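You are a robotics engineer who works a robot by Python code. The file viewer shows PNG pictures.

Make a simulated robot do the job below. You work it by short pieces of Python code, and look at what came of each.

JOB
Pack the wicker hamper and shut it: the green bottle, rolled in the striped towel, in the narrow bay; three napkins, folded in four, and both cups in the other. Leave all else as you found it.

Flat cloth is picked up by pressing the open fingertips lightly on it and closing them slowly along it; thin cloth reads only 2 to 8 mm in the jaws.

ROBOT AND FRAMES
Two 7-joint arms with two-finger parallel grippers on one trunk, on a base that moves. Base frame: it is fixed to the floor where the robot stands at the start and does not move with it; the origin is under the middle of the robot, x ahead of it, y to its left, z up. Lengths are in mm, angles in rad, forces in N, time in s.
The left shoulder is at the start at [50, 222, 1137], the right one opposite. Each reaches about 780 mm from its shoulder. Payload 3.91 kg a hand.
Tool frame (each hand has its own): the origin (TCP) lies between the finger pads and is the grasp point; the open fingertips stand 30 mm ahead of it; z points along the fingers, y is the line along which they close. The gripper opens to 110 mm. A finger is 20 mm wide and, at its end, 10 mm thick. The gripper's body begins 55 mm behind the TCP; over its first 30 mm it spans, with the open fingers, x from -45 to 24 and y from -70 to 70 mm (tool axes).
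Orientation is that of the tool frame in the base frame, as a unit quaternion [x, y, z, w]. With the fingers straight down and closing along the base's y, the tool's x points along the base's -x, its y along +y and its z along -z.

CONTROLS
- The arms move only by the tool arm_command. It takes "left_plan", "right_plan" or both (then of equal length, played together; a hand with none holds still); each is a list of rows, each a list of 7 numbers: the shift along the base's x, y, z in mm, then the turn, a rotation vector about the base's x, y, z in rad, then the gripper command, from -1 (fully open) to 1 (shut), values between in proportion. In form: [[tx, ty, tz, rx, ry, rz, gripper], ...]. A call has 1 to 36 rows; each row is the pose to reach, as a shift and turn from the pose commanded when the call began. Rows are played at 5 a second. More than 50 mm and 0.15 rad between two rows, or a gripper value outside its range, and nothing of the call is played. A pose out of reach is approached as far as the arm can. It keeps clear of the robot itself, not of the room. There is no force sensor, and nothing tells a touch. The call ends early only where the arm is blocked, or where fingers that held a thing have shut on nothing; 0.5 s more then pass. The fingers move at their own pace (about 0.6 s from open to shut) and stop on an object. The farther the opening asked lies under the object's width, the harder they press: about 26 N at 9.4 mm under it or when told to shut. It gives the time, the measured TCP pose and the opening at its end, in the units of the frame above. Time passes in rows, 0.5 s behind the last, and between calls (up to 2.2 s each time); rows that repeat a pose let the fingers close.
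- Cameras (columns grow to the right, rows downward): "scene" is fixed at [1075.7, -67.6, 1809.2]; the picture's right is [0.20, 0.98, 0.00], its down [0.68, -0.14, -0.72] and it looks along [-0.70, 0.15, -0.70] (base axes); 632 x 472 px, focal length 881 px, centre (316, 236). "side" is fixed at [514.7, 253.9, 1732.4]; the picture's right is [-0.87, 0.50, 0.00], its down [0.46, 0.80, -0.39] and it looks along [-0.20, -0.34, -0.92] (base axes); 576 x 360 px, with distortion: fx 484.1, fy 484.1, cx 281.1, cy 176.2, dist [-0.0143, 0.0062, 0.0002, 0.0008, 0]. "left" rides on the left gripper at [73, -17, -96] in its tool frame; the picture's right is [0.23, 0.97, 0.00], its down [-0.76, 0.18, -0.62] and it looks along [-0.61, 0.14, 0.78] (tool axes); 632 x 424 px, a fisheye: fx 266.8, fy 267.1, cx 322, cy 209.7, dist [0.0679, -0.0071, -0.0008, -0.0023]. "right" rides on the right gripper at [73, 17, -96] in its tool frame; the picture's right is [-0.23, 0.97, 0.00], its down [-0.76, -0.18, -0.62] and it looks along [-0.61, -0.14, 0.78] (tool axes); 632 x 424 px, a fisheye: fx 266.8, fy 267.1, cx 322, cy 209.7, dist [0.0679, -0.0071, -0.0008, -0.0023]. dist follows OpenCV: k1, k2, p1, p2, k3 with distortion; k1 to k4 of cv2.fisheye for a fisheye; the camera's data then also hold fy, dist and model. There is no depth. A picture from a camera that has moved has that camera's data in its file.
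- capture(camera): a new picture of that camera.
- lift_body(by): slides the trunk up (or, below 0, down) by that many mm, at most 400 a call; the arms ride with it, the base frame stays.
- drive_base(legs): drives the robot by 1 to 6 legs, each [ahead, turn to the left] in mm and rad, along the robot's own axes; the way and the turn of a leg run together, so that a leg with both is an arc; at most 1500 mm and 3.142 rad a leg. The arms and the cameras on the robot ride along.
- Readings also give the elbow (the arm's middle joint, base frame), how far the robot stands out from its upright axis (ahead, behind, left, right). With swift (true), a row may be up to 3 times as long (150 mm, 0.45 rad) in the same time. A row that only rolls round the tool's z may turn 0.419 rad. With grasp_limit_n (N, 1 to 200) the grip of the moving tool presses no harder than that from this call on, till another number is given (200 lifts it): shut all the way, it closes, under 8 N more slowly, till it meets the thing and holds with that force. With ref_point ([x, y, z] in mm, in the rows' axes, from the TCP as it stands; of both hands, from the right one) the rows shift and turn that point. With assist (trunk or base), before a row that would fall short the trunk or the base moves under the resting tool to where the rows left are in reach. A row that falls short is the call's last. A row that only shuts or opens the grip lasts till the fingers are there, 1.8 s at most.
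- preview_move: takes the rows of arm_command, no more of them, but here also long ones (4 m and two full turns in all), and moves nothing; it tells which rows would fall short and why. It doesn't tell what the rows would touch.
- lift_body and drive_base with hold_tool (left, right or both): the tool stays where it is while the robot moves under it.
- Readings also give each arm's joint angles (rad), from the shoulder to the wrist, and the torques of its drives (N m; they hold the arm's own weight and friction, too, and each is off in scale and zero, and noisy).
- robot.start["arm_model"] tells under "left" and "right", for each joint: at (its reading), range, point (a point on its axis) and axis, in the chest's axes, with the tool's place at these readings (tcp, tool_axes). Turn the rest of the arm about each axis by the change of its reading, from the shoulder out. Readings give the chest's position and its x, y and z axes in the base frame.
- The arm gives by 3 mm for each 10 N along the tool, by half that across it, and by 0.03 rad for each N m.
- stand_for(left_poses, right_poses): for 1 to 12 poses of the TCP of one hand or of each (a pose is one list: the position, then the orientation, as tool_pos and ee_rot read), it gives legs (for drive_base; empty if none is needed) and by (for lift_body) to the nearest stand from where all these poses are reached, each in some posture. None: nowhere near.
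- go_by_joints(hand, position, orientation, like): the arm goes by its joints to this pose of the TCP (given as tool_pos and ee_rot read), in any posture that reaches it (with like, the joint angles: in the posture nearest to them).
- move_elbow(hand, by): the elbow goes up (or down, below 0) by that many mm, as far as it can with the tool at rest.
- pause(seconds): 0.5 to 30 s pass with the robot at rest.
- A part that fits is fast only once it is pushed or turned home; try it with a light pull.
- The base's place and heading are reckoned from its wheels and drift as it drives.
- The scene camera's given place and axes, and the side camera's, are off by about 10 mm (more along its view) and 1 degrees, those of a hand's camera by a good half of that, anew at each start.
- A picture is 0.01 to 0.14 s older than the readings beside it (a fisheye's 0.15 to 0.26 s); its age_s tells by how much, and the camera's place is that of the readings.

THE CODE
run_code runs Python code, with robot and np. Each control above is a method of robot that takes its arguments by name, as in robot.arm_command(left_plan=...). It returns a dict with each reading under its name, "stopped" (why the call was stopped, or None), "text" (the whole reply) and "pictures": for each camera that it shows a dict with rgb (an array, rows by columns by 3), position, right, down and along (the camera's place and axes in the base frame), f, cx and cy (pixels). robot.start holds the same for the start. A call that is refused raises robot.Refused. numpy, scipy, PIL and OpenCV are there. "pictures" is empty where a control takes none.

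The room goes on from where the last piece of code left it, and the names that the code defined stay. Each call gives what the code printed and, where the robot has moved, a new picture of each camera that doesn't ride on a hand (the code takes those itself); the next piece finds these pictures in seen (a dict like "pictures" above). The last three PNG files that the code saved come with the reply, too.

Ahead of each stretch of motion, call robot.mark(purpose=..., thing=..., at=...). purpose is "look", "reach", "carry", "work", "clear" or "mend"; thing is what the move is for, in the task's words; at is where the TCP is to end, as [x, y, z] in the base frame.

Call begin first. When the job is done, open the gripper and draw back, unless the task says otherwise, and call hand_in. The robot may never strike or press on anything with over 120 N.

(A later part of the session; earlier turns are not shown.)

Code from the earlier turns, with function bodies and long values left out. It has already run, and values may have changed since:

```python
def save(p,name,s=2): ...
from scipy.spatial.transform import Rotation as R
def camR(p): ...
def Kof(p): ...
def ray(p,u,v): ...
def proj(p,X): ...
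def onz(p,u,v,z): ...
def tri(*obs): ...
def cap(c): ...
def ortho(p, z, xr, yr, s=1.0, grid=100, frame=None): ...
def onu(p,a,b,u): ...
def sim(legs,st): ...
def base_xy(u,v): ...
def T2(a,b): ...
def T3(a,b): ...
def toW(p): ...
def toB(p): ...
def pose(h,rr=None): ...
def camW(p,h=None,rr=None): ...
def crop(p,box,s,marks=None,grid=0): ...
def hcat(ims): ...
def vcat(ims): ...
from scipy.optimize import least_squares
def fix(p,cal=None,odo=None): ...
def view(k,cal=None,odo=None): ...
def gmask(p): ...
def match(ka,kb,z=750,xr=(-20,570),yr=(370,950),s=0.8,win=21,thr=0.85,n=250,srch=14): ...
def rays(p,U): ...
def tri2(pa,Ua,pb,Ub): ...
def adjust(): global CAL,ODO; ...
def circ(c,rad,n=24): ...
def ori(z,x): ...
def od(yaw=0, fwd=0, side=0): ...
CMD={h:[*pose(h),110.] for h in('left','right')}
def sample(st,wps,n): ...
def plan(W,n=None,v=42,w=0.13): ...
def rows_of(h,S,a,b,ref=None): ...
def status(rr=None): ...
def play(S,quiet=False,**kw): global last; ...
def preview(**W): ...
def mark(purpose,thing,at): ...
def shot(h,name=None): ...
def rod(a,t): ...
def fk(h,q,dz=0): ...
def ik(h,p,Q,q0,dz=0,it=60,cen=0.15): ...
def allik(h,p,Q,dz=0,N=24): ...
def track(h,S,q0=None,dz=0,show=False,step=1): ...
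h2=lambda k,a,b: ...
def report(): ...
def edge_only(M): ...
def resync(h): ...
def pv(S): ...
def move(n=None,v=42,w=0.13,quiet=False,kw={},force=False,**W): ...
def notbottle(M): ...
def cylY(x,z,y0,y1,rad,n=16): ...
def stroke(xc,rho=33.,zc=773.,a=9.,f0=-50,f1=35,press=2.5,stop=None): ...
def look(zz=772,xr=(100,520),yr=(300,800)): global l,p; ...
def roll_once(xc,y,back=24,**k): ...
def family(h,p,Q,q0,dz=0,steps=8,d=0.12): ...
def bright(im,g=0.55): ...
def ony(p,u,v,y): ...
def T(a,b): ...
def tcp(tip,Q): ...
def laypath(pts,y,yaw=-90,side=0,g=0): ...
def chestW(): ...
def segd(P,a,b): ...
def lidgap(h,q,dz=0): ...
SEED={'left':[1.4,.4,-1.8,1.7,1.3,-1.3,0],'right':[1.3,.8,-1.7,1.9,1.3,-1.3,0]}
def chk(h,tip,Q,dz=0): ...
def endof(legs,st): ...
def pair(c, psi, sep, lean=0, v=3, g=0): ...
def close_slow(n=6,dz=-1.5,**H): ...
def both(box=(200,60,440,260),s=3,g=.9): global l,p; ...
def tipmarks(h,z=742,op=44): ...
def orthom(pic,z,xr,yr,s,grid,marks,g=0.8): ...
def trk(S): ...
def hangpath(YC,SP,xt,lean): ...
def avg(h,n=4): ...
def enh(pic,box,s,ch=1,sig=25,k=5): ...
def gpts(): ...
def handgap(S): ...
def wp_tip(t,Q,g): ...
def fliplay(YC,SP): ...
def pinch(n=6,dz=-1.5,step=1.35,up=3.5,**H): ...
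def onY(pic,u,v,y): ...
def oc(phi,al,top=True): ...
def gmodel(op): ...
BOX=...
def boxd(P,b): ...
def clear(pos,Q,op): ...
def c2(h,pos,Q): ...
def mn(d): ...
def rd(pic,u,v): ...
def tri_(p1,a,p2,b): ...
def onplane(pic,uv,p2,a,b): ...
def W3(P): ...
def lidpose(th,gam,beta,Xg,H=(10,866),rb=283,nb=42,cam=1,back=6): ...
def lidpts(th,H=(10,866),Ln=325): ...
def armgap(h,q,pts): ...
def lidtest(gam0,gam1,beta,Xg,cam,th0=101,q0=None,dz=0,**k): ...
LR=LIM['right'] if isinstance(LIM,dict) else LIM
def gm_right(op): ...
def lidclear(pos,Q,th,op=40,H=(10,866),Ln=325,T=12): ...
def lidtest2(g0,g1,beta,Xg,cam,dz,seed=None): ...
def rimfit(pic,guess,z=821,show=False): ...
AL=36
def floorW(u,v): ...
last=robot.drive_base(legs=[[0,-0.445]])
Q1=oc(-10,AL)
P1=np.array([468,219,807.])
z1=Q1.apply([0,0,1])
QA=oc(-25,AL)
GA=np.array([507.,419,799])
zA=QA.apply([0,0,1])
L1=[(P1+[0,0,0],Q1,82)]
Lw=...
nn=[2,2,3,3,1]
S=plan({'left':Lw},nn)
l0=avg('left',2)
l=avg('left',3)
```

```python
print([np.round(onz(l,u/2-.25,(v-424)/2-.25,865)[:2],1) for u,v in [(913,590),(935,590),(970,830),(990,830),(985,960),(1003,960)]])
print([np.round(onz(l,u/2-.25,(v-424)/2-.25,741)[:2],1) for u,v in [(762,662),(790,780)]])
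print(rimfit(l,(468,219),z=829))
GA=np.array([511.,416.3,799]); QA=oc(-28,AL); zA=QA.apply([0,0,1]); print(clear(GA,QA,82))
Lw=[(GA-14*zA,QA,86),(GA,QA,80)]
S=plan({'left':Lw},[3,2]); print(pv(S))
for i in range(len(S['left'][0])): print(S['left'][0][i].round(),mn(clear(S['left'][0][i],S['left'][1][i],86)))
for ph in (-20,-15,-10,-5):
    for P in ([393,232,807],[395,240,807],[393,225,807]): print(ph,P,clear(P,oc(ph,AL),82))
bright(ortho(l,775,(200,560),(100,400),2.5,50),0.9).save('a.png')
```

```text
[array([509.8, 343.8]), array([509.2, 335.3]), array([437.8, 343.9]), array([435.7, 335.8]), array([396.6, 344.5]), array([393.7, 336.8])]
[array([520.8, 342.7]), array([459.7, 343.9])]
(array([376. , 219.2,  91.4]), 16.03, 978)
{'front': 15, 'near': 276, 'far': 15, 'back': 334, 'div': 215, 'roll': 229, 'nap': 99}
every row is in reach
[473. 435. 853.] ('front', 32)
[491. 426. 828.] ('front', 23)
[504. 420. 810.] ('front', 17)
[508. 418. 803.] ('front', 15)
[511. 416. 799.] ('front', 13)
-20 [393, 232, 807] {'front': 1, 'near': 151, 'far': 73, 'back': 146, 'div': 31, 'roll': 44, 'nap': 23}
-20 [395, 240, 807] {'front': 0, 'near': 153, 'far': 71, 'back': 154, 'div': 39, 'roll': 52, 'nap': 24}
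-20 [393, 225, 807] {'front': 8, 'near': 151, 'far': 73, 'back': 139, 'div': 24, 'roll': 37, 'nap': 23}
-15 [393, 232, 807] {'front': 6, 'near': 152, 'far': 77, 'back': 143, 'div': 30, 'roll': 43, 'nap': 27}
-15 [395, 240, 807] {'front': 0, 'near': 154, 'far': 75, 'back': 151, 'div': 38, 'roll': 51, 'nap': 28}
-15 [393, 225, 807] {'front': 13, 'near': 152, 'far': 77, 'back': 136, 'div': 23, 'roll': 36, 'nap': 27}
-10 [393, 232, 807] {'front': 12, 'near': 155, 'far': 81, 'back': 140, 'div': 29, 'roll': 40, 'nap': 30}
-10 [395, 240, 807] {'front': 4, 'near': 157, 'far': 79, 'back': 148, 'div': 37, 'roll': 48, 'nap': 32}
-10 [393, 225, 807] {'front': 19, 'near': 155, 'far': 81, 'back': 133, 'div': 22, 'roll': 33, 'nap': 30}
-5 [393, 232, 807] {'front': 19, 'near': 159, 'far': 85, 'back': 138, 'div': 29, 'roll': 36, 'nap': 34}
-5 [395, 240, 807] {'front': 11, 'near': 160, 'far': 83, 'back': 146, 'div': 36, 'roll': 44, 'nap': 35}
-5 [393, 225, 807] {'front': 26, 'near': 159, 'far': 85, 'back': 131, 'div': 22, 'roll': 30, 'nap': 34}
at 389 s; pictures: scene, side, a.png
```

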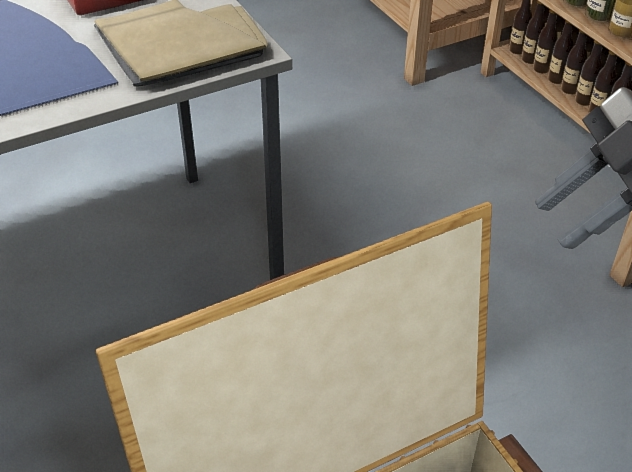

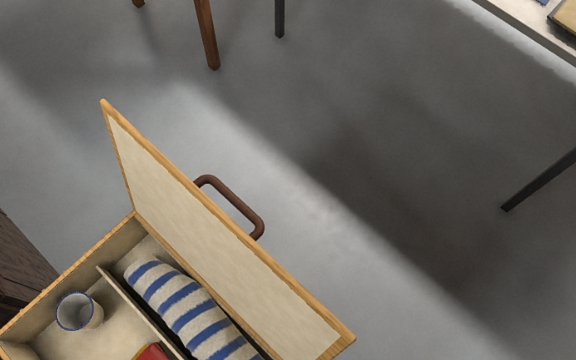

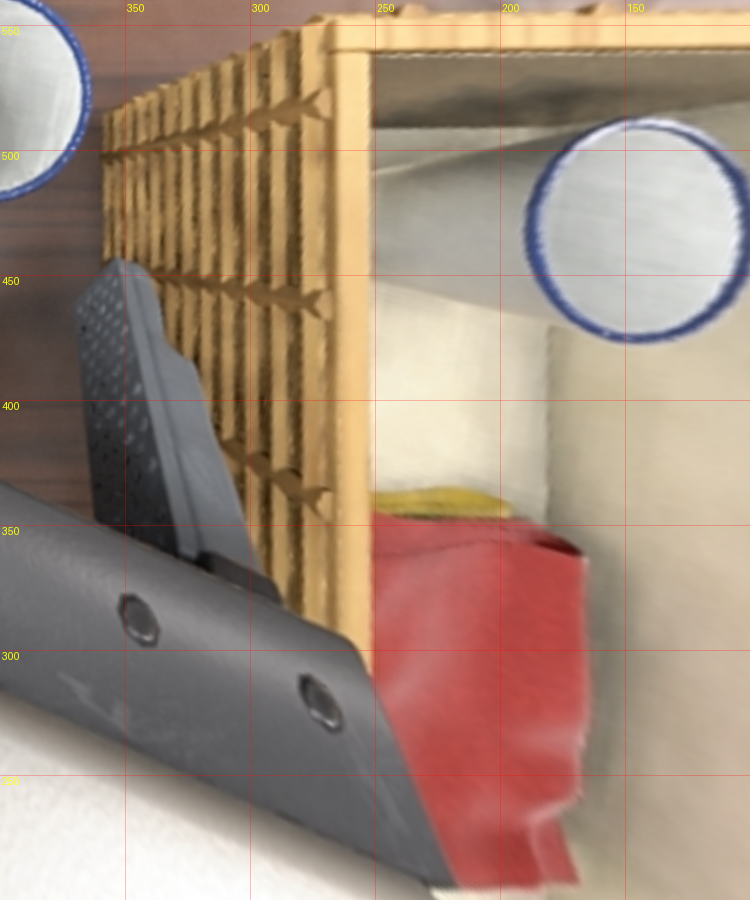

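```python
QA=oc(-26,AL); zA=QA.apply([0,0,1]); print(clear(GA,QA,80))
mark('reach','second cup',GA)
move(left=[(GA-14*zA,QA,84),(GA,QA,78)],n=[3,2],quiet=True)
l=avg('left',2); f=rimfit(l,(511,416)); print(f); a=bright(crop(l,(150,80,500,340),2),0.8)
assert np.hypot(*(f[0][:2]-GA[:2]))<4
move(left=[(GA,QA,0)],n=[1],kw={'grasp_limit_n':12})
l=avg('left',2); print(rimfit(l,(511,416)))
hcat([a,bright(crop(l,(150,80,500,340),2),0.8)]).save('a.png')
Q2=oc(-8,AL); P2=np.array([392.,224,807])
Lw=[(GA+[-3,2,24],QA,0),([478,420,915],oc(-24,AL),0),([440,372,950],oc(-19,AL),0),([398,262,945],oc(-11,AL),0),([390,226,885],Q2,0),(P2+[-1,0,12],Q2,0),(P2,Q2,0)]; nn=[2,3,2,3,2,3,2]
S=plan({'left':Lw},nn); print(pv(S))
def cupgap(T):
    a=np.linspace(0,2*np.pi,24); P=np.array([[T[0]+r*np.cos(t),T[1]+r*np.sin(t),T[2]+z] for t in a for r,z in [(25,-58.5),(28,-30),(31,-5),(34,22)]])
    return mn({k:round(boxd(P,b)) for k,b in BOX.items()})
for i in range(len(S['left'][0])): print(S['left'][0][i].round(),mn(clear(S['left'][0][i],S['left'][1][i],66)),cupgap(S['left'][0][i]))
print(track('left',S)[:2])
```

```text
{'front': 15, 'near': 275, 'far': 16, 'back': 334, 'div': 216, 'roll': 230, 'nap': 97}
(array([510.8, 416. ,  32.1]), 1.0, 2988)
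left at [510.9 416.  799.8] err [-0.1 -0.3  0.8] rot err 0.005 open 66.1 q [ 1.42  0.73 -1.96  1.26  0.98 -0.65 -2.07] elbow [ 277.  680. 1091.]
right at [  70.8   58.5 1248.3] err [-0.8 -0.5  0. ] rot err 0.0 open 35.3 q [ 1.98  0.93 -1.11  1.89  1.55 -1.81  0.42] elbow [-225.  -17. 1220.]
t 392.2 chest [-175.6  482.5 1134.5] {"left joints allow a turn about the tool's z of": [1.222, -6.283]}
(array([510.6, 415.1,  32. ]), 0.99, 2962)
every row is in reach
[510. 417. 808.] ('front', 16) ('front', 39)
[508. 418. 823.] ('front', 23) ('front', 40)
[502. 419. 849.] ('front', 25) ('front', 42)
[491. 420. 885.] ('front', 26) ('front', 47)
[478. 420. 915.] ('front', 38) ('front', 51)
[460. 403. 938.] ('front', 45) ('front', 37)
[440. 372. 950.] ('front', 54) ('front', 26)
[423. 336. 949.] ('front', 57) ('front', 25)
[408. 295. 948.] ('front', 52) ('front', 25)
[398. 262. 945.] ('front', 55) ('front', 46)
[392. 238. 921.] ('front', 54) ('front', 65)
[390. 226. 885.] ('front', 44) ('nap', 49)
[390. 225. 859.] ('front', 26) ('nap', 24)
[391. 224. 834.] ('front', 24) ('nap', 10)
[391. 224. 819.] ('front', 23) ('nap', 10)
[392. 224. 811.] ('front', 23) ('nap', 8)
[392. 224. 807.] ('front', 23) ('nap', 8)
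(np.float64(0.0), np.float64(0.53))
at 392 s; pictures: scene, side, a.png
```

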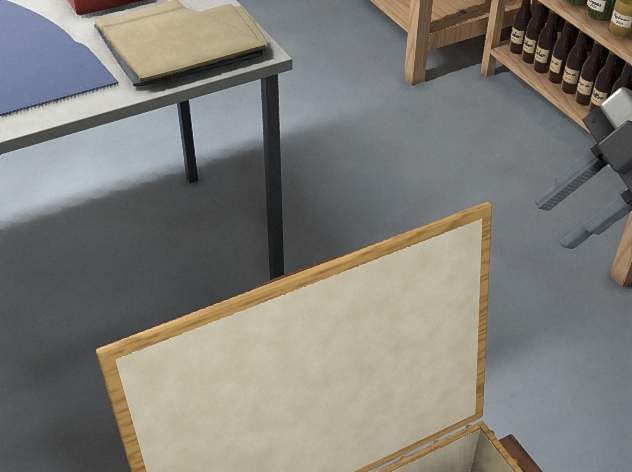

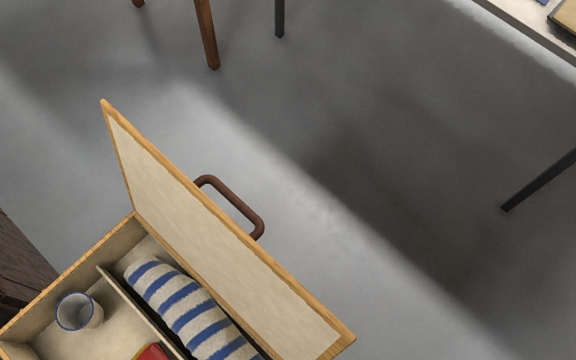

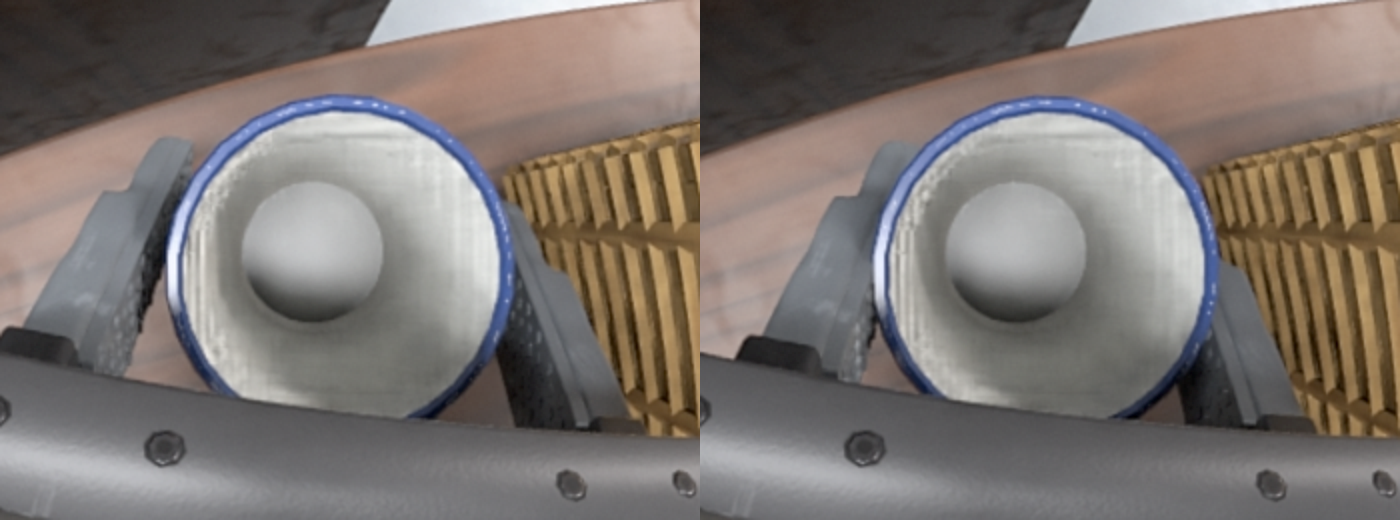

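```python
mark('carry','second cup',P2)
move(left=Lw,n=nn)
l=avg('left',3)
bright(crop(l,(0,0,632,424),2),0.8).save('a.png')
sd=cap('side'); crop(sd,(0,220,220,360),5).save('b.png')
```

```text
left at [392.  223.3 807.9] err [-0.  -0.7  0.9] rot err 0.005 open 66.1 q [ 1.4   0.1  -1.94  1.01  0.92 -1.11 -1.49] elbow [ 238.  500. 1076.]
right at [  70.9   58.6 1248.4] err [-0.8 -0.4  0.1] rot err 0.0 open 35.3 q [ 1.98  0.93 -1.11  1.9   1.55 -1.8   0.42] elbow [-225.  -17. 1221.]
t 396.2 chest [-175.6  482.5 1136. ] {"left joints allow a turn about the tool's z of": [1.571, -5.411]}
at 396 s; pictures: scene, side, a.png, b.png
```

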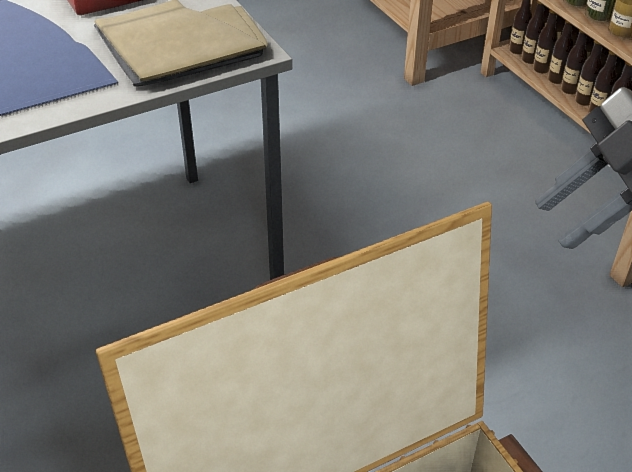

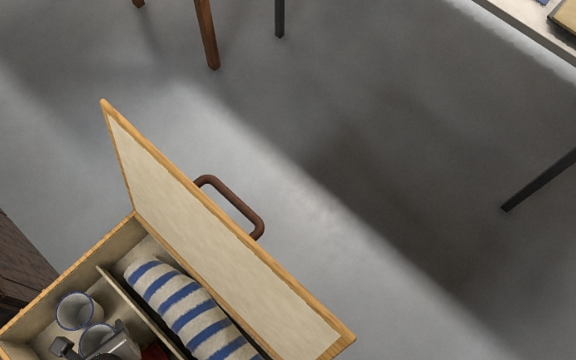

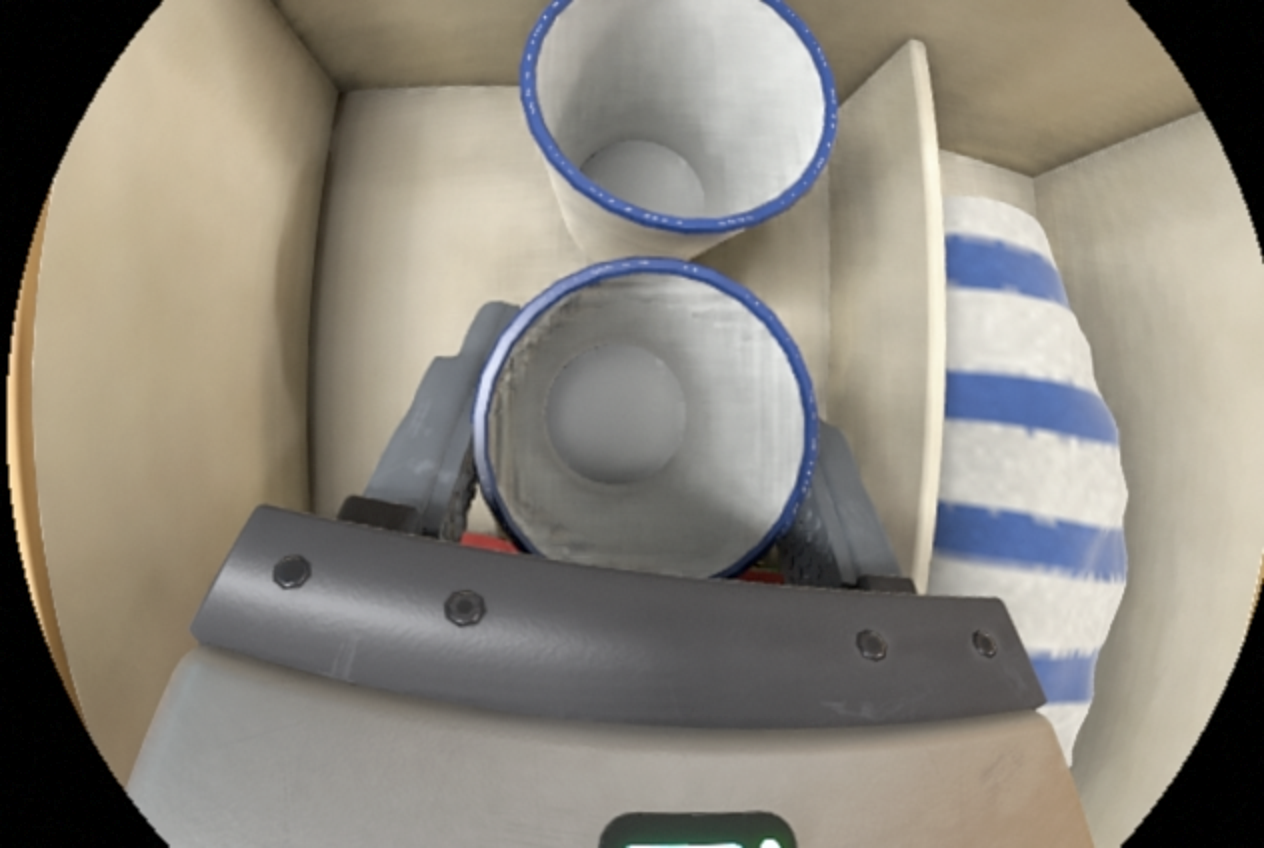

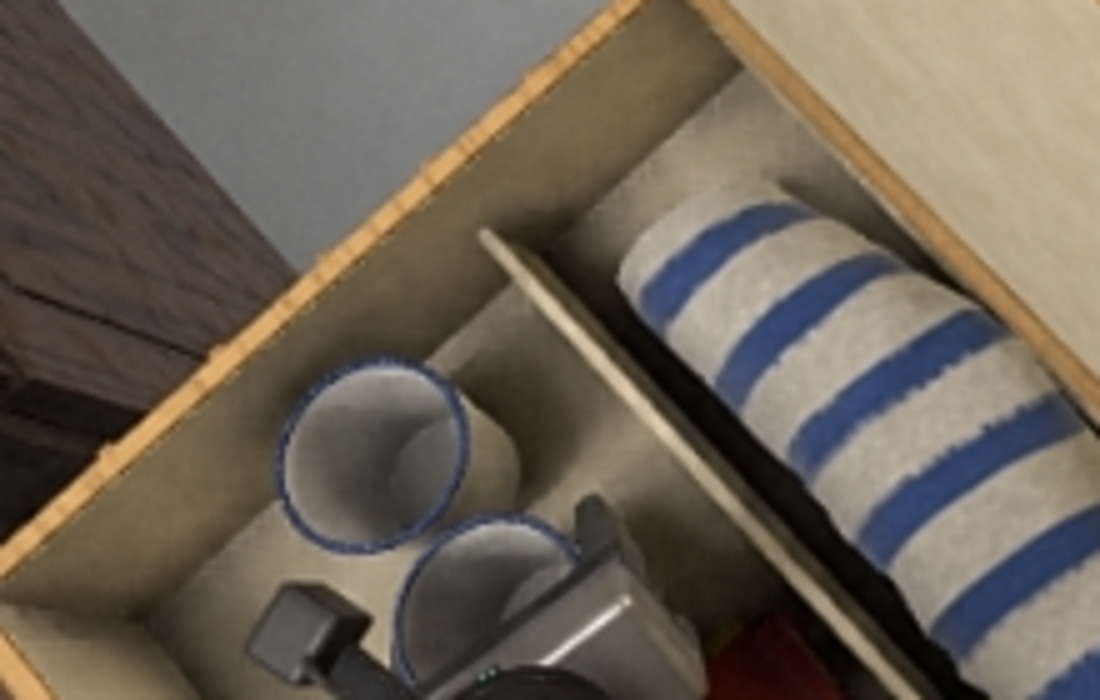

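```python
print(LR, SEED)
import itertools,time
t0=time.time()
for dz in (0,95):
  for g0,g1,beta in [(45,20,40),(45,20,50),(60,30,45),(30,10,45),(45,20,60)]:
    print(dz,g0,g1,beta,lidtest2(g0,g1,beta,280,-1,dz,seed=last['right_joint angles']))
print(time.time()-t0)
```

```text
[[-1.152  2.967]
 [-0.401  2.566]
 [-2.566  2.566]
 [ 0.035  2.513]
 [-2.862  2.862]
 [-2.007  2.007]
 [-3.002  3.002]] {'left': [1.4, 0.4, -1.8, 1.7, 1.3, -1.3, 0], 'right': [1.3, 0.8, -1.7, 1.9, 1.3, -1.3, 0]}
0 45 20 40 (48.7, 0.21, 5, array([ 1.44,  0.09, -1.69,  1.7 ,  0.65, -1.42,  1.05]), array([ 1.59,  0.44, -0.72,  0.35,  1.87, -1.65, -0.14]))
0 45 20 50 (17.3, 0.32, 5, array([ 1.33,  0.16, -1.67,  1.8 ,  0.38, -1.38,  1.07]), array([ 1.55,  0.44, -0.63,  0.35,  1.83, -1.5 , -0.16]))
0 60 30 45 (19.0, 0.32, 2, array([ 1.42,  0.05, -1.75,  1.72,  0.47, -1.5 ,  1.03]), array([ 1.64,  0.43, -0.85,  0.35,  1.82, -1.51, -0.29]))
0 30 10 45 (45.2, 0.02, 3, array([ 1.35,  0.2 , -1.61,  1.78,  0.56, -1.29,  1.09]), array([ 1.64,  0.36, -0.54,  0.05,  1.86, -1.67, -0.15]))
0 45 20 60 (0.0, 0.54, 15, array([ 1.2 ,  0.23, -1.64,  1.86,  0.11, -1.3 ,  1.07]), array([ 1.41,  0.5 , -0.54,  0.61,  1.81, -1.3 , -0.06]))
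95 45 20 40 (45.9, 0.02, 13, array([ 1.15,  0.08, -1.68,  1.57,  0.37, -1.33,  1.01]), array([ 1.55,  0.34, -0.71,  0.05,  1.84, -1.64, -0.43]))
95 45 20 50 (13.6, 0.32, 9, array([ 1.05,  0.15, -1.67,  1.64,  0.11, -1.26,  1.04]), array([ 1.38,  0.43, -0.55,  0.35,  1.81, -1.44, -0.31]))
95 60 30 45 (10.1, 0.32, 14, array([ 1.1 ,  0.05, -1.72,  1.56,  0.17, -1.41,  0.97]), array([ 1.46,  0.42, -0.74,  0.35,  1.76, -1.44, -0.42]))
95 30 10 45 (45.6, 0.02, 5, array([ 1.09,  0.18, -1.62,  1.64,  0.31, -1.17,  1.07]), array([ 1.47,  0.36, -0.5 ,  0.05,  1.86, -1.63, -0.3 ]))
95 45 20 60 (0.0, 0.59, 13, array([ 0.95,  0.21, -1.65,  1.66, -0.15, -1.15,  1.09]), array([ 1.21,  0.5 , -0.48,  0.63,  1.83, -1.23, -0.21]))
1.5469141006469727
at 396 s; pictures: none, as the robot has not moved
```

```python
p=avg('right',4)
bright(vcat([crop(p,(190,40,390,250),5,grid=20)]),0.9).save('a.png')
sd=cap('side'); sc=cap('scene')
def avgc(c,n=4):
    ims=[cap(c) for i in range(n)]; a=dict(ims[0]); a['rgb']=np.mean([i['rgb'].astype(float) for i in ims],0); return a
sd=avgc('side'); sc=avgc('scene')
crop(sd,(90,90,370,360),4,grid=20).save('b.png')
```

```text
at 396 s; pictures: a.png, b.png
```

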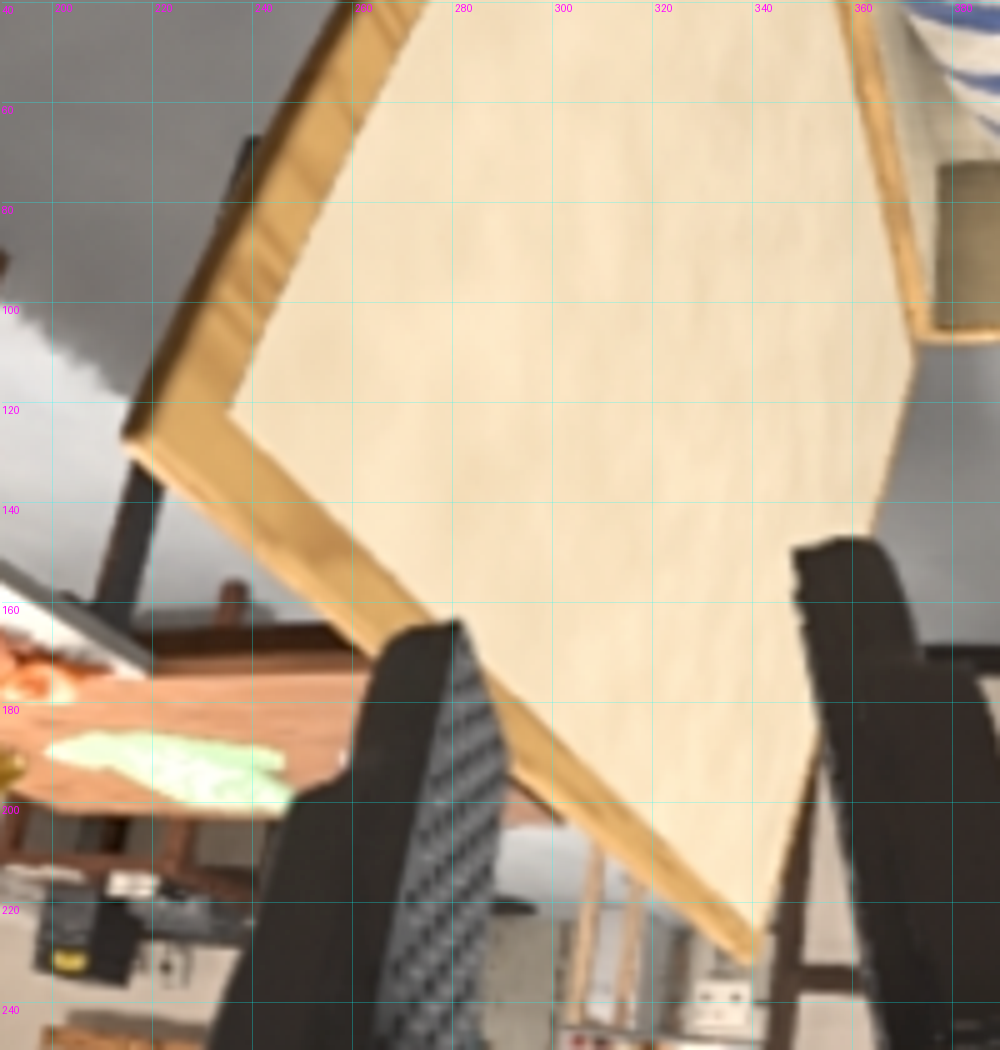

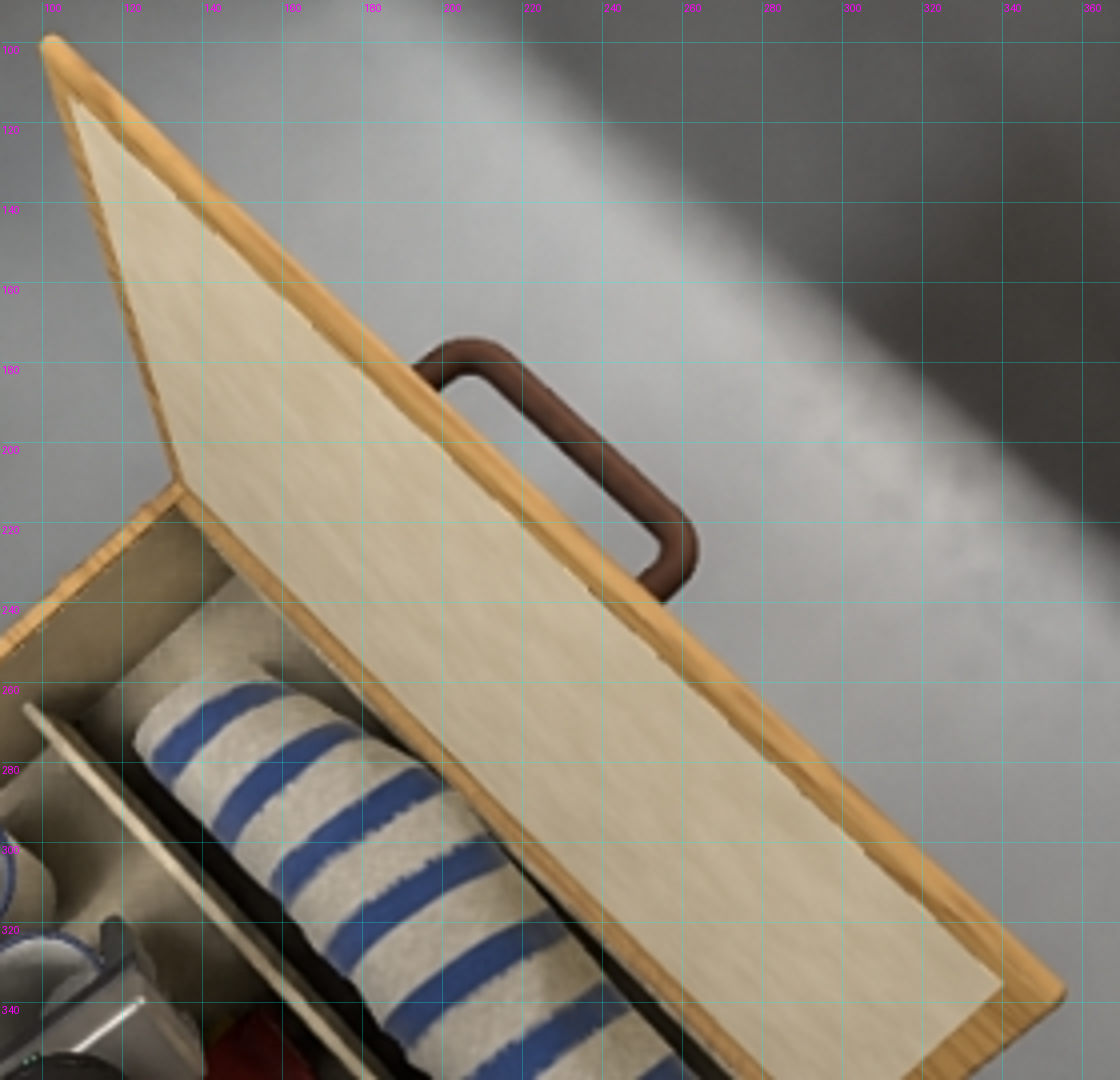

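```python
def onx(pic,u,v,x):
    d=rd(pic,u,v); o=pic['position']; return np.round(o+d*(x-o[0])/d[0],1)
print('right cam',p['position'].round())
print('far top',onx(p,341.5,231,520),'near top',onx(p,219,126,86),'far bot',onx(p,372.5,111,520))
sdW=camW(sd); scW=camW(sc)
print(sdW['position'],scW['position'])
print('tri far',tri_(p,(341.5,231),sdW,(100,101.5)),tri_(p,(341.5,231),scW,(97,352)),tri_(sdW,(100,101.5),scW,(97,352)))
print('tri near',tri_(p,(219,126),sdW,(354,340)),tri_(p,(219,126),scW,(491,205)),tri_(sdW,(354,340),scW,(491,205)))
print('cup',proj(sdW,[466.3,218.4,829]),'div',proj(sdW,[510,143.5,808]))
vcat([crop(sc,(80,190,520,472),3,grid=20)]).save('a.png')
hcat([crop(sc,(400,380,540,472),6,grid=20)]).save('b.png')
```

```text
right cam [ -43.   97. 1281.]
far top [ 520.   -31.6 1181.1] near top [  86.   -28.6 1189.1] far bot [520.   19.  872.4]
[ 110.179   32.415 1732.4  ] [ 593.073  462.411 1809.2  ]
tri far (array([ 522.,  -49., 1180.]), np.float64(32.4)) (array([ 516.,  -41., 1190.]), np.float64(26.2)) (array([ 514.,  -63., 1185.]), np.float64(1.6))
tri near (array([  86.,  -43., 1186.]), np.float64(20.5)) (array([  90.,  -35., 1188.]), np.float64(4.7)) (array([  77.,  -51., 1173.]), np.float64(4.0))
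cup [ 65.008 323.248] div [ 86.036 278.35 ]
at 396 s; pictures: a.png, b.png
```

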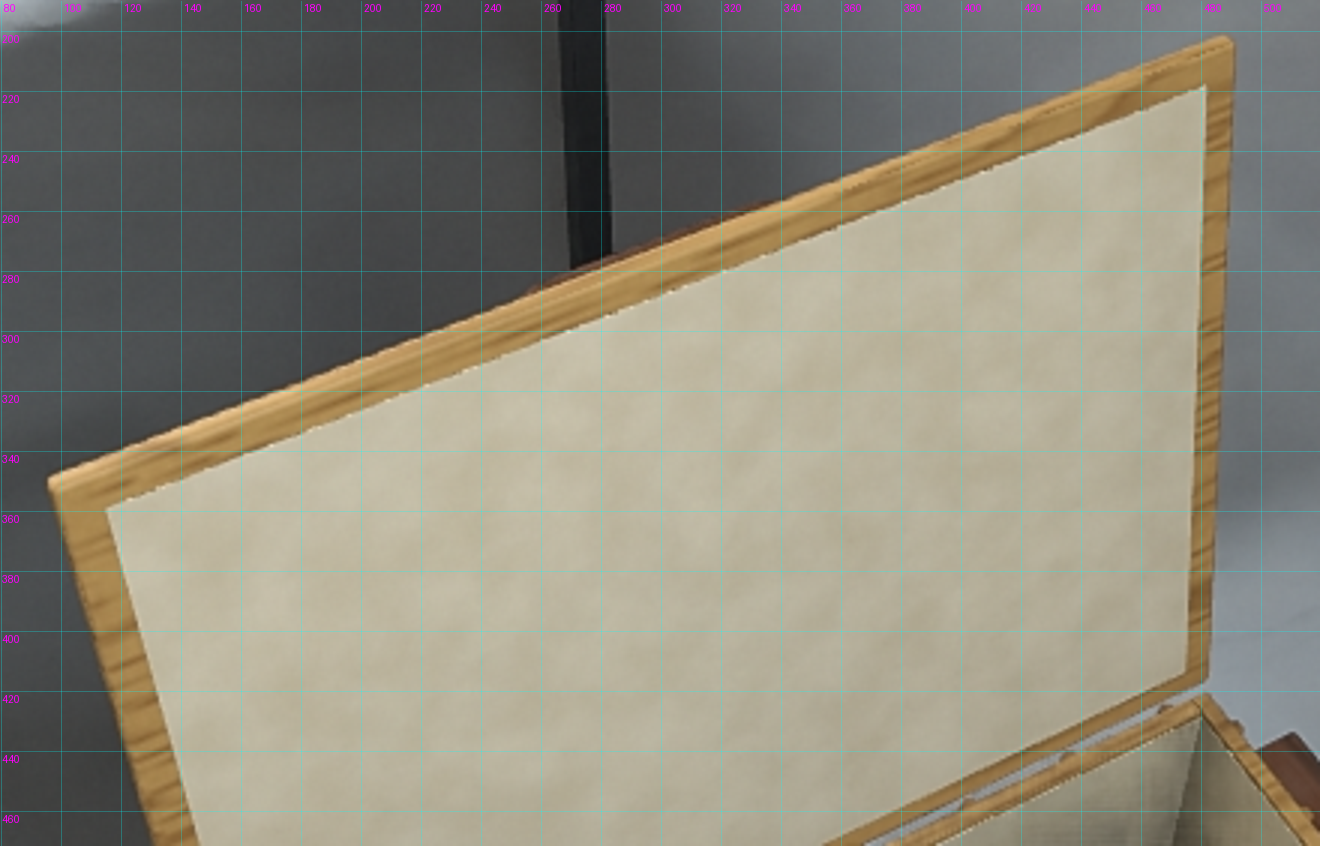

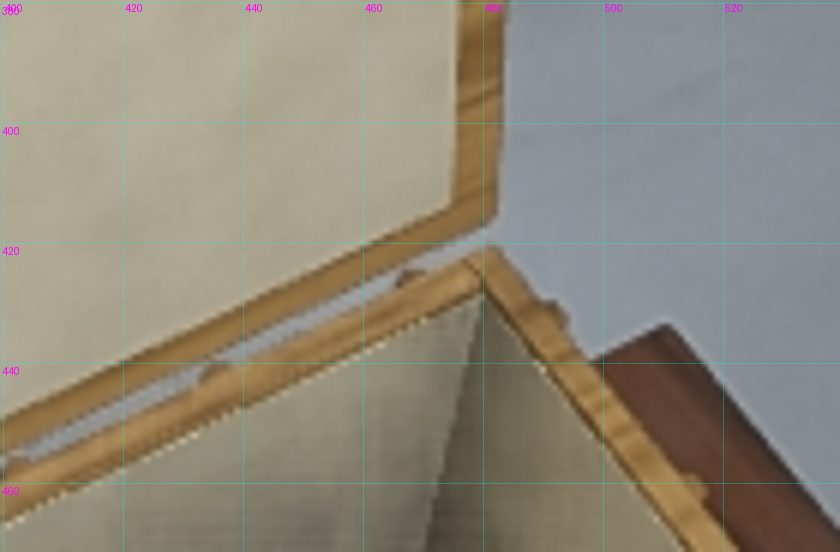

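```python
def calib(pic,pts,uvs):
    def mk(x):
        q=dict(pic); q['position']=pic['position']+x[:3]; Rr=R.from_rotvec(x[3:])
        for k in ('right','down','along'): q[k]=Rr.apply(pic[k])
        return q
    f=least_squares(lambda x:np.r_[np.concatenate([np.array(proj(mk(x),P))-uv for P,uv in zip(pts,uvs)]),x[:3]/15,x[3:]/0.02],np.zeros(6),x_scale=[10,10,10,.01,.01,.01])
    print(f.x.round(3),f.fun[:-6].round(1)); return mk(f.x)
FT=[520,-30,1185]; NT=[86,-30,1185]
sdC=calib(sdW,[FT,NT,[466.3,218.4,829],[510,143.5,808],[520,19,872]],[(100,101.5),(354,340),(74.5,311),(96.5,265.5),(132,210)])
scC=calib(scW,[FT,NT,[86,19,872],[97,33,865]],[(97,352),(490.5,205),(482,415.5),(480,428)])
def plane_line(pic,uv,x):  # a ray seen along X: point and direction in (Y,z)
    d=rd(pic,*uv); return pic['position'][1:],d[1:]/np.linalg.norm(d[1:])
def dist(pic,uv,yz):
    o,d=plane_line(pic,uv,0); v=np.array(yz)-o; return d[0]*v[1]-d[1]*v[0]
for yz in [(-70,1140),(-70,1150),(-75,1140),(-65,1150),(-75,1150),(-80,1140)]:
    print(yz,'side edges',[round(dist(sdC,uv,yz),1) for uv in [(240,199.5),(234,205.5)]],'scene tangent',round(dist(scC,(295,269.5),yz),1),'right tangent',round(dist(p,(297,200.5),yz),1))
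for uv in [(207,178),(259.5,226),(195,184),(252,237)]:
    d=rd(sdC,*uv); o=sdC['position']; print(uv,(o+d*(1145-o[2])/d[2]).round())
```

```text
[ 8.404 29.348 -0.544 -0.014  0.008  0.026] [-0.6  0.6 -0.1 -0.1 -0.2 -0.2 -0.7  1.6  1.6 -2. ]
[ -5.496  48.887 -13.735  -0.024   0.015   0.038] [ 0.   0.7  1.  -0.4 -0.9 -1.4 -0.2  1. ]
(-70, 1140) side edges [np.float64(0.2), np.float64(-10.7)] scene tangent 8.6 right tangent 22.7
(-70, 1150) side edges [np.float64(-1.9), np.float64(-12.7)] scene tangent 1.9 right tangent 14.4
(-75, 1140) side edges [np.float64(-4.6), np.float64(-15.6)] scene tangent 4.9 right tangent 19.9
(-65, 1150) side edges [np.float64(2.9), np.float64(-7.8)] scene tangent 5.6 right tangent 17.2
(-75, 1150) side edges [np.float64(-6.8), np.float64(-17.6)] scene tangent -1.8 right tangent 11.6
(-80, 1140) side edges [np.float64(-9.5), np.float64(-20.5)] scene tangent 1.2 right tangent 17.1
(207, 178) [ 355.  -61. 1145.]
(259.5, 226) [ 259.  -61. 1145.]
(195, 184) [ 360.  -44. 1145.]
(252, 237) [ 255.  -44. 1145.]
at 396 s; pictures: none, as the robot has not moved
```

```python
HH=(19,867); RB=295; NB=40; TH0=98.8
def lp(th,gam,beta,Xg=295,cam=-1,back=20,H=None,rb=None,nb=None): return lidpose(th,gam,beta,Xg,H=H or HH,rb=rb or RB,nb=nb or NB,cam=cam,back=back)
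def lclear(pos,Q,th,op):
    t=np.radians(th); r=np.array([0,np.cos(t),np.sin(t)]); n=np.array([0,-np.sin(t),np.cos(t)]); M=gm_right(op)
    P=np.array(pos)+Q.apply(M)-np.array([0,HH[0],HH[1]]); Lc=np.c_[P[:,0],P@r,P@n]; fi=M[:,2]>-50
    b=((85,523),(0,324),(0,10)); return boxd(Lc[fi],b),boxd(Lc[~fi],b)
def lt(g0,g1,beta,cam,dz,seed,Xg=295,back=20,b1=None,full=False):
    q=np.array(seed,float); E=0;M=9;G=999;C1=999;C2=999;Qs=[]
    for th in np.linspace(TH0,0,9):
        f=th/TH0; pos,Q=lp(th,g1+(g0-g1)*f,beta if b1 is None else b1+(beta-b1)*f,Xg,cam,back)
        q,e=ik('right',pos,Q,q,dz,40); E=max(E,e); M=min(M,np.minimum(q-LR[:,0],LR[:,1]-q).min())
        J=fk('right',q,dz)[2]; pts=lidpts(th,HH,324); g=min(np.min(segd(pts,J[1],J[3]))-60,np.min(segd(pts,J[3],J[5]))-55); G=min(G,g); Qs.append(np.round(q,2))
        c=lclear(pos,Q,th,26 if th in (TH0,0) else 12); C1=min(C1,c[0]); C2=min(C2,c[1])
        if full: print(round(th),pos.round(),np.round(q,2),round(e,1),round(g),np.round(c),J[3].round(),J[5].round())
    return round(float(E),1),round(float(M),2),round(float(G)),round(float(C1)),round(float(C2))
seed=last['right_joint angles']; res=[]
for st in (None,):
  for dz in (0,95):
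    for cam in (-1,1):
      for g0 in (20,35,50):
        for g1 in (10,30,45):
          for beta in (40,50,60):
            s=list(seed); 
            if cam==1: s[6]-=2.6
            r=lt(g0,g1,beta,cam,dz,s); 
            if r[0]<3: print(dz,cam,g0,g1,beta,r)
```

```text
0 -1 20 10 60 (0.0, 0.57, 27, 9, 0)
0 -1 20 30 60 (0.0, 0.51, 27, 7, 0)
0 -1 20 45 60 (0.0, 0.43, 27, 4, 0)
0 -1 35 10 60 (0.0, 0.57, 22, 6, 0)
0 -1 35 30 60 (0.0, 0.5, 22, 6, 0)
0 -1 35 45 60 (0.0, 0.43, 22, 4, 0)
0 -1 50 10 50 (2.7, 0.14, 2, 3, 0)
0 -1 50 10 60 (0.0, 0.57, 16, 4, 0)
0 -1 50 30 50 (2.7, 0.14, 2, 3, 0)
0 -1 50 30 60 (0.0, 0.5, 16, 4, 0)
0 -1 50 45 50 (2.7, 0.14, 2, 3, 0)
0 -1 50 45 60 (0.0, 0.43, 16, 4, 0)
0 1 20 10 60 (0.0, 0.08, 23, 9, 17)
0 1 20 30 60 (0.0, 0.08, 23, 7, 10)
0 1 20 45 60 (0.0, 0.08, 23, 4, 0)
95 -1 20 10 60 (0.0, 0.57, 23, 9, 0)
95 -1 20 30 60 (0.0, 0.5, 23, 7, 0)
95 -1 20 45 60 (0.0, 0.43, 23, 4, 0)
95 -1 35 10 60 (0.0, 0.58, 22, 6, 0)
95 -1 35 30 60 (0.0, 0.5, 22, 6, 0)
95 -1 35 45 60 (0.0, 0.43, 22, 4, 0)
95 -1 50 10 50 (0.0, 0.4, 19, 3, 0)
95 -1 50 10 60 (0.0, 0.59, 20, 4, 0)
95 -1 50 30 50 (0.0, 0.4, 19, 3, 0)
95 -1 50 30 60 (0.0, 0.5, 20, 4, 0)
95 -1 50 45 50 (0.0, 0.33, 19, 3, 0)
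95 -1 50 45 60 (0.0, 0.43, 20, 4, 0)
at 396 s; pictures: none, as the robot has not moved
```

```python
res=[]
t0=time.time()
for hd in (-20,-8,2):
  STAND=(-175.6,482.5,hd)
  for dz in (0,95):
    for cam in (-1,1):
      for g0 in (10,22,35):
          for beta in (30,40,50,58):
            if cam==-1 and beta>50: continue
            s=list(seed)
            if cam==1: s[6]-=2.6
            r=lt(g0,12,beta,cam,dz,s)
            if r[0]<1 and r[1]>0.1 and r[2]>5 and r[4]>5: print(hd,dz,cam,g0,beta,r)
STAND=None; print(time.time()-t0)
```

```text
-20 0 -1 10 50 (0.0, 0.47, 30, 11, 16)
-20 0 -1 22 50 (0.0, 0.47, 30, 8, 9)
-20 0 1 10 50 (0.0, 0.16, 26, 11, 38)
-20 0 1 10 58 (0.0, 0.3, 37, 12, 26)
-20 0 1 22 58 (0.0, 0.19, 35, 9, 19)
-20 95 -1 10 50 (0.0, 0.5, 24, 11, 16)
-20 95 -1 22 50 (0.0, 0.5, 27, 8, 9)
-20 95 1 10 58 (0.0, 0.11, 28, 12, 26)
-8 0 -1 10 40 (0.0, 0.31, 13, 11, 38)
-8 0 -1 10 50 (0.0, 0.28, 45, 11, 16)
-8 0 -1 22 40 (0.0, 0.32, 14, 8, 31)
-8 0 -1 22 50 (0.0, 0.28, 45, 8, 9)
-8 0 -1 35 40 (0.0, 0.36, 15, 5, 22)
-8 0 1 10 50 (0.0, 0.24, 40, 11, 38)
-8 0 1 10 58 (0.0, 0.21, 49, 12, 26)
-8 0 1 22 50 (0.0, 0.13, 39, 8, 31)
-8 0 1 22 58 (0.0, 0.13, 47, 9, 19)
-8 95 -1 10 50 (0.0, 0.31, 38, 11, 16)
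-8 95 -1 22 40 (0.0, 0.37, 13, 8, 31)
-8 95 -1 22 50 (0.0, 0.31, 42, 8, 9)
-8 95 -1 35 40 (0.0, 0.39, 24, 5, 22)
-8 95 1 10 58 (0.0, 0.13, 38, 12, 26)
2 0 -1 22 40 (0.0, 0.23, 26, 8, 31)
2 0 -1 35 40 (0.0, 0.23, 22, 5, 22)
2 95 -1 10 40 (0.0, 0.24, 17, 11, 38)
16.12197470664978
at 396 s; pictures: none, as the robot has not moved
```

```python
t_,M_=chestW(); hd0=np.degrees(np.arctan2(M_[1,0],M_[0,0])); print(hd0, t_)
TURN=0.405; C0=np.array([-177.6,483.7,0]); Zt=R.from_euler('z',TURN)
G0,G1,BE=15,15,46
STAND=(-175.6,482.5,hd0+np.degrees(TURN)); print(STAND); print(lt(G0,G1,BE,-1,0,seed,full=True)); STAND=None
Pg,Qg=lp(TH0,G0,BE); zg=Qg.apply([0,0,1]); Ppre=Pg-85*zg; print(Pg,zg,Qg.apply([1,0,0]),Ppre)
Pb=Zt.inv().apply(Ppre-C0)+C0; Qb=Zt.inv()*Qg; print(Pb,(Qb*CMD['right'][1].inv()).magnitude())
from scipy.spatial.transform import Slerp
sl=Slerp([0,1],R.concatenate([CMD['right'][1],Qb])); r0=CMD['right'][0]
z2=Q2.apply([0,0,1])
Lw=[(P2-z2*48+[0,0,8],Q2,82),([350,250,930],oc(-14,AL),76),([345,370,960],oc(-35,AL),66),([340,468,935],oc(-55,AL),60),([340,470,935],oc(-55,AL),60)]
Rw=[([62,42,1248],sl(0.08),35),([40,0,1246],sl(0.25),36),([-10,-115,1215],sl(0.62),38),(Pb+[0,2,1],sl(0.995),40),(Pb,Qb,40)]
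nn=[2,2,4,4,1]
S=plan({'left':Lw,'right':Rw},nn); print(pv(S)); e,m,Qs=track('right',S); print(e,m,track('left',S)[:2])
pts=lidpts(TH0,HH,324)
for i in range(len(Qs)):
    J=fk('right',Qs[i])[2]; print(S['left'][0][i].round(),mn(clear(S['left'][0][i],S['left'][1][i],82)),S['right'][0][i].round(),np.round(lclear(S['right'][0][i],S['right'][1][i],TH0,40)),round(min(segd(pts,J[1],J[3])-60,segd(pts,J[3],J[5])-55)),Qs[i].round(2))
```

```text
-31.91505859448595 [-175.559  482.542 1136.   ]
(-175.6, 482.5, np.float64(-8.710267891687607))
99 [ 281.  -79. 1154.] [ 1.13  1.09 -0.46  0.78  2.36 -1.48  0.25] 0.0 36 [10. 22.] [ -61.  -22. 1091.] [ 144. -211. 1168.]
86 [ 281.  -16. 1168.] [ 0.93  1.12 -0.26  1.21  2.15 -1.34  0.4 ] 0.0 65 [12. 22.] [ -82.  -25. 1073.] [ 144. -141. 1210.]
74 [ 281.   49. 1169.] [ 0.89  1.14 -0.25  1.52  1.95 -1.24  0.53] 0.0 85 [12. 22.] [ -89.  -27. 1071.] [ 144.  -64. 1237.]
62 [ 281.  113. 1155.] [ 0.94  1.14 -0.37  1.77  1.73 -1.18  0.68] 0.0 101 [12. 22.] [ -85.  -27. 1075.] [ 144.   17. 1246.]
49 [ 281.  173. 1128.] [ 1.05  1.09 -0.56  1.97  1.46 -1.2   0.85] 0.0 110 [12. 22.] [ -65.  -22. 1079.] [ 144.   98. 1237.]
37 [ 281.  225. 1090.] [ 1.15  0.99 -0.78  2.11  1.17 -1.28  1.  ] 0.0 114 [12. 22.] [ -34.   -9. 1078.] [ 144.  176. 1212.]
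25 [ 281.  268. 1040.] [ 1.22  0.87 -1.04  2.18  0.89 -1.39  1.12] 0.0 114 [12. 22.] [   2.   12. 1076.] [ 144.  246. 1170.]
12 [281. 299. 983.] [ 1.27  0.72 -1.33  2.17  0.64 -1.49  1.2 ] 0.0 114 [12. 22.] [  37.   41. 1072.] [ 144.  305. 1115.]
0 [281. 318. 920.] [ 1.27  0.57 -1.57  2.08  0.43 -1.58  1.25] 0.0 114 [10. 22.] [  64.   74. 1059.] [ 144.  352. 1048.]
(0.0, 0.33, 36, 10, 22)
[ 280.613  -79.472 1153.908] [ 0.719  0.691 -0.075] [-0.695  0.715 -0.078] [ 219.469 -138.172 1160.285]
[ -57.682 -244.317 1160.285] 1.7635979031428213
every row is in reach
0.0 0.22 (np.float64(0.0), np.float64(0.34))
[378. 225. 827.] ('front', 21) [  68.   52. 1248.] [ 61. 132.] 204 [ 1.98  0.97 -1.12  1.88  1.59 -1.77  0.42]
[364. 228. 854.] ('front', 22) [  62.   42. 1248.] [ 54. 130.] 205 [ 1.98  1.02 -1.11  1.86  1.63 -1.73  0.43]
[358. 233. 882.] ('front', 37) [  56.   30. 1248.] [ 49. 128.] 207 [ 1.96  1.07 -1.1   1.84  1.68 -1.68  0.43]
[353. 240. 911.] ('front', 42) [  48.   16. 1247.] [ 45. 127.] 208 [ 1.94  1.13 -1.09  1.81  1.74 -1.64  0.42]
[350. 250. 930.] ('front', 46) [  40.    0. 1246.] [ 45. 129.] 210 [ 1.91  1.19 -1.08  1.77  1.8  -1.6   0.4 ]
[349. 266. 940.] ('front', 46) [  31.  -19. 1243.] [ 47. 132.] 212 [ 1.87  1.24 -1.07  1.71  1.88 -1.55  0.38]
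[347. 291. 948.] ('front', 52) [  21.  -42. 1238.] [ 54. 137.] 217 [ 1.82  1.31 -1.07  1.65  1.96 -1.5   0.34]
[347. 319. 954.] ('front', 59) [  10.  -67. 1231.] [ 61. 145.] 225 [ 1.77  1.36 -1.07  1.57  2.06 -1.45  0.3 ]
[346. 347. 959.] ('front', 66) [  -0.  -92. 1223.] [ 72. 156.] 237 [ 1.71  1.4  -1.07  1.48  2.17 -1.42  0.25]
[345. 370. 960.] ('front', 64) [ -10. -115. 1215.] [ 86. 169.] 252 [ 1.67  1.42 -1.08  1.38  2.27 -1.42  0.21]
[344. 390. 958.] ('front', 62) [ -20. -139. 1206.] [106. 185.] 270 [ 1.62  1.42 -1.08  1.26  2.37 -1.43  0.16]
[343. 411. 954.] ('front', 62) [ -30. -166. 1195.] [131. 205.] 292 [ 1.56  1.4  -1.09  1.12  2.48 -1.46  0.12]
[342. 431. 948.] ('front', 69) [ -41. -193. 1184.] [159. 229.] 310 [ 1.5   1.37 -1.08  0.95  2.58 -1.5   0.1 ]
[341. 449. 941.] ('front', 78) [ -49. -216. 1173.] [184. 253.] 319 [ 1.46  1.31 -1.04  0.77  2.64 -1.57  0.09]
[340. 461. 937.] ('front', 85) [ -55. -234. 1165.] [204. 271.] 316 [ 1.44  1.24 -1.    0.59  2.64 -1.65  0.09]
[340. 468. 935.] ('front', 89) [ -58. -242. 1161.] [214. 280.] 308 [ 1.45  1.19 -0.95  0.48  2.6  -1.7   0.09]
[340. 470. 935.] ('front', 91) [ -58. -244. 1160.] [216. 282.] 303 [ 1.45  1.17 -0.91  0.44  2.57 -1.72  0.1 ]
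at 396 s; pictures: scene, side
```

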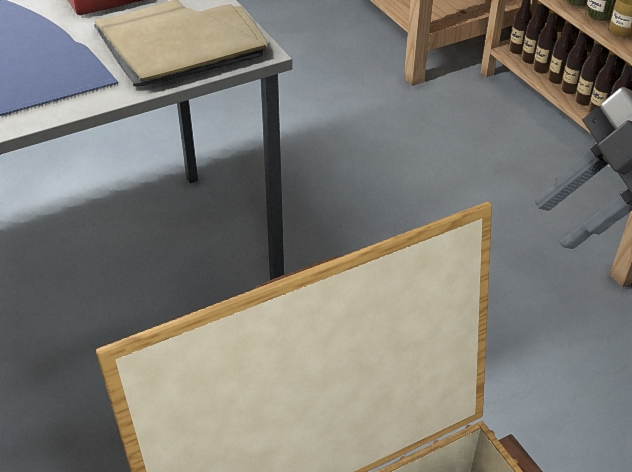

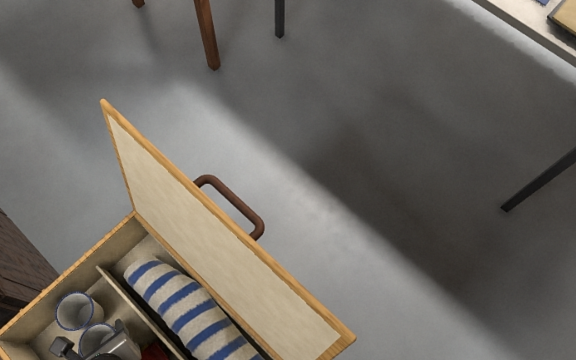

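```python
Ppre=Pg+[-75,-42,2]; Pb=Zt.inv().apply(Ppre-C0)+C0; print(Pb)
Rw=[([62,42,1248],sl(0.08),35),([38,-2,1246],sl(0.25),36),([-14,-112,1212],sl(0.62),38),(Pb+[0,2,1],sl(0.995),40),(Pb,Qb,40)]
S=plan({'left':Lw,'right':Rw},nn); print(pv(S)); e,m,Qs=track('right',S); print(e,m,Qs[-1].round(2), min(min(lclear(S['right'][0][i],S['right'][1][i],TH0,40)) for i in range(len(Qs))))
mark('clear','second cup',Lw[-1][0])
move(left=[(P2,Q2,82)],n=[1],quiet=True); assert last['left_opening']>76
move(left=Lw,right=Rw,n=nn)
l=avg('left',3); p=avg('right',3)
vcat([bright(crop(l,(0,0,632,424),2),0.8),bright(crop(p,(0,0,632,424),2),0.8)]).save('a.png')
```

```text
[ -63.837 -223.508 1155.908]
every row is in reach
0.0 0.07 [ 1.3   1.34 -0.97  0.76  2.77 -1.56  0.1 ] 45.37866484590845
left at [339.4 470.2 934.9] err [-0.6  0.2 -0.1] rot err 0.004 open 60.0 q [ 1.8   1.32 -2.    2.18  1.13 -0.82 -2.51] elbow [ 212.  837. 1148.]
right at [ -64.4 -223.6 1156.2] err [-0.5 -0.1  0.3] rot err 0.004 open 41.0 q [ 1.3   1.34 -0.96  0.75  2.77 -1.57  0.11] elbow [-329.  -20. 1123.]
t 400.6 chest [-175.5  482.6 1135.2] {"left joints allow a turn about the tool's z of": [0.524, -5.585], "right joints allow a turn about the tool's z of": [2.793, -3.142]}
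at 401 s; pictures: scene, side, a.png
```

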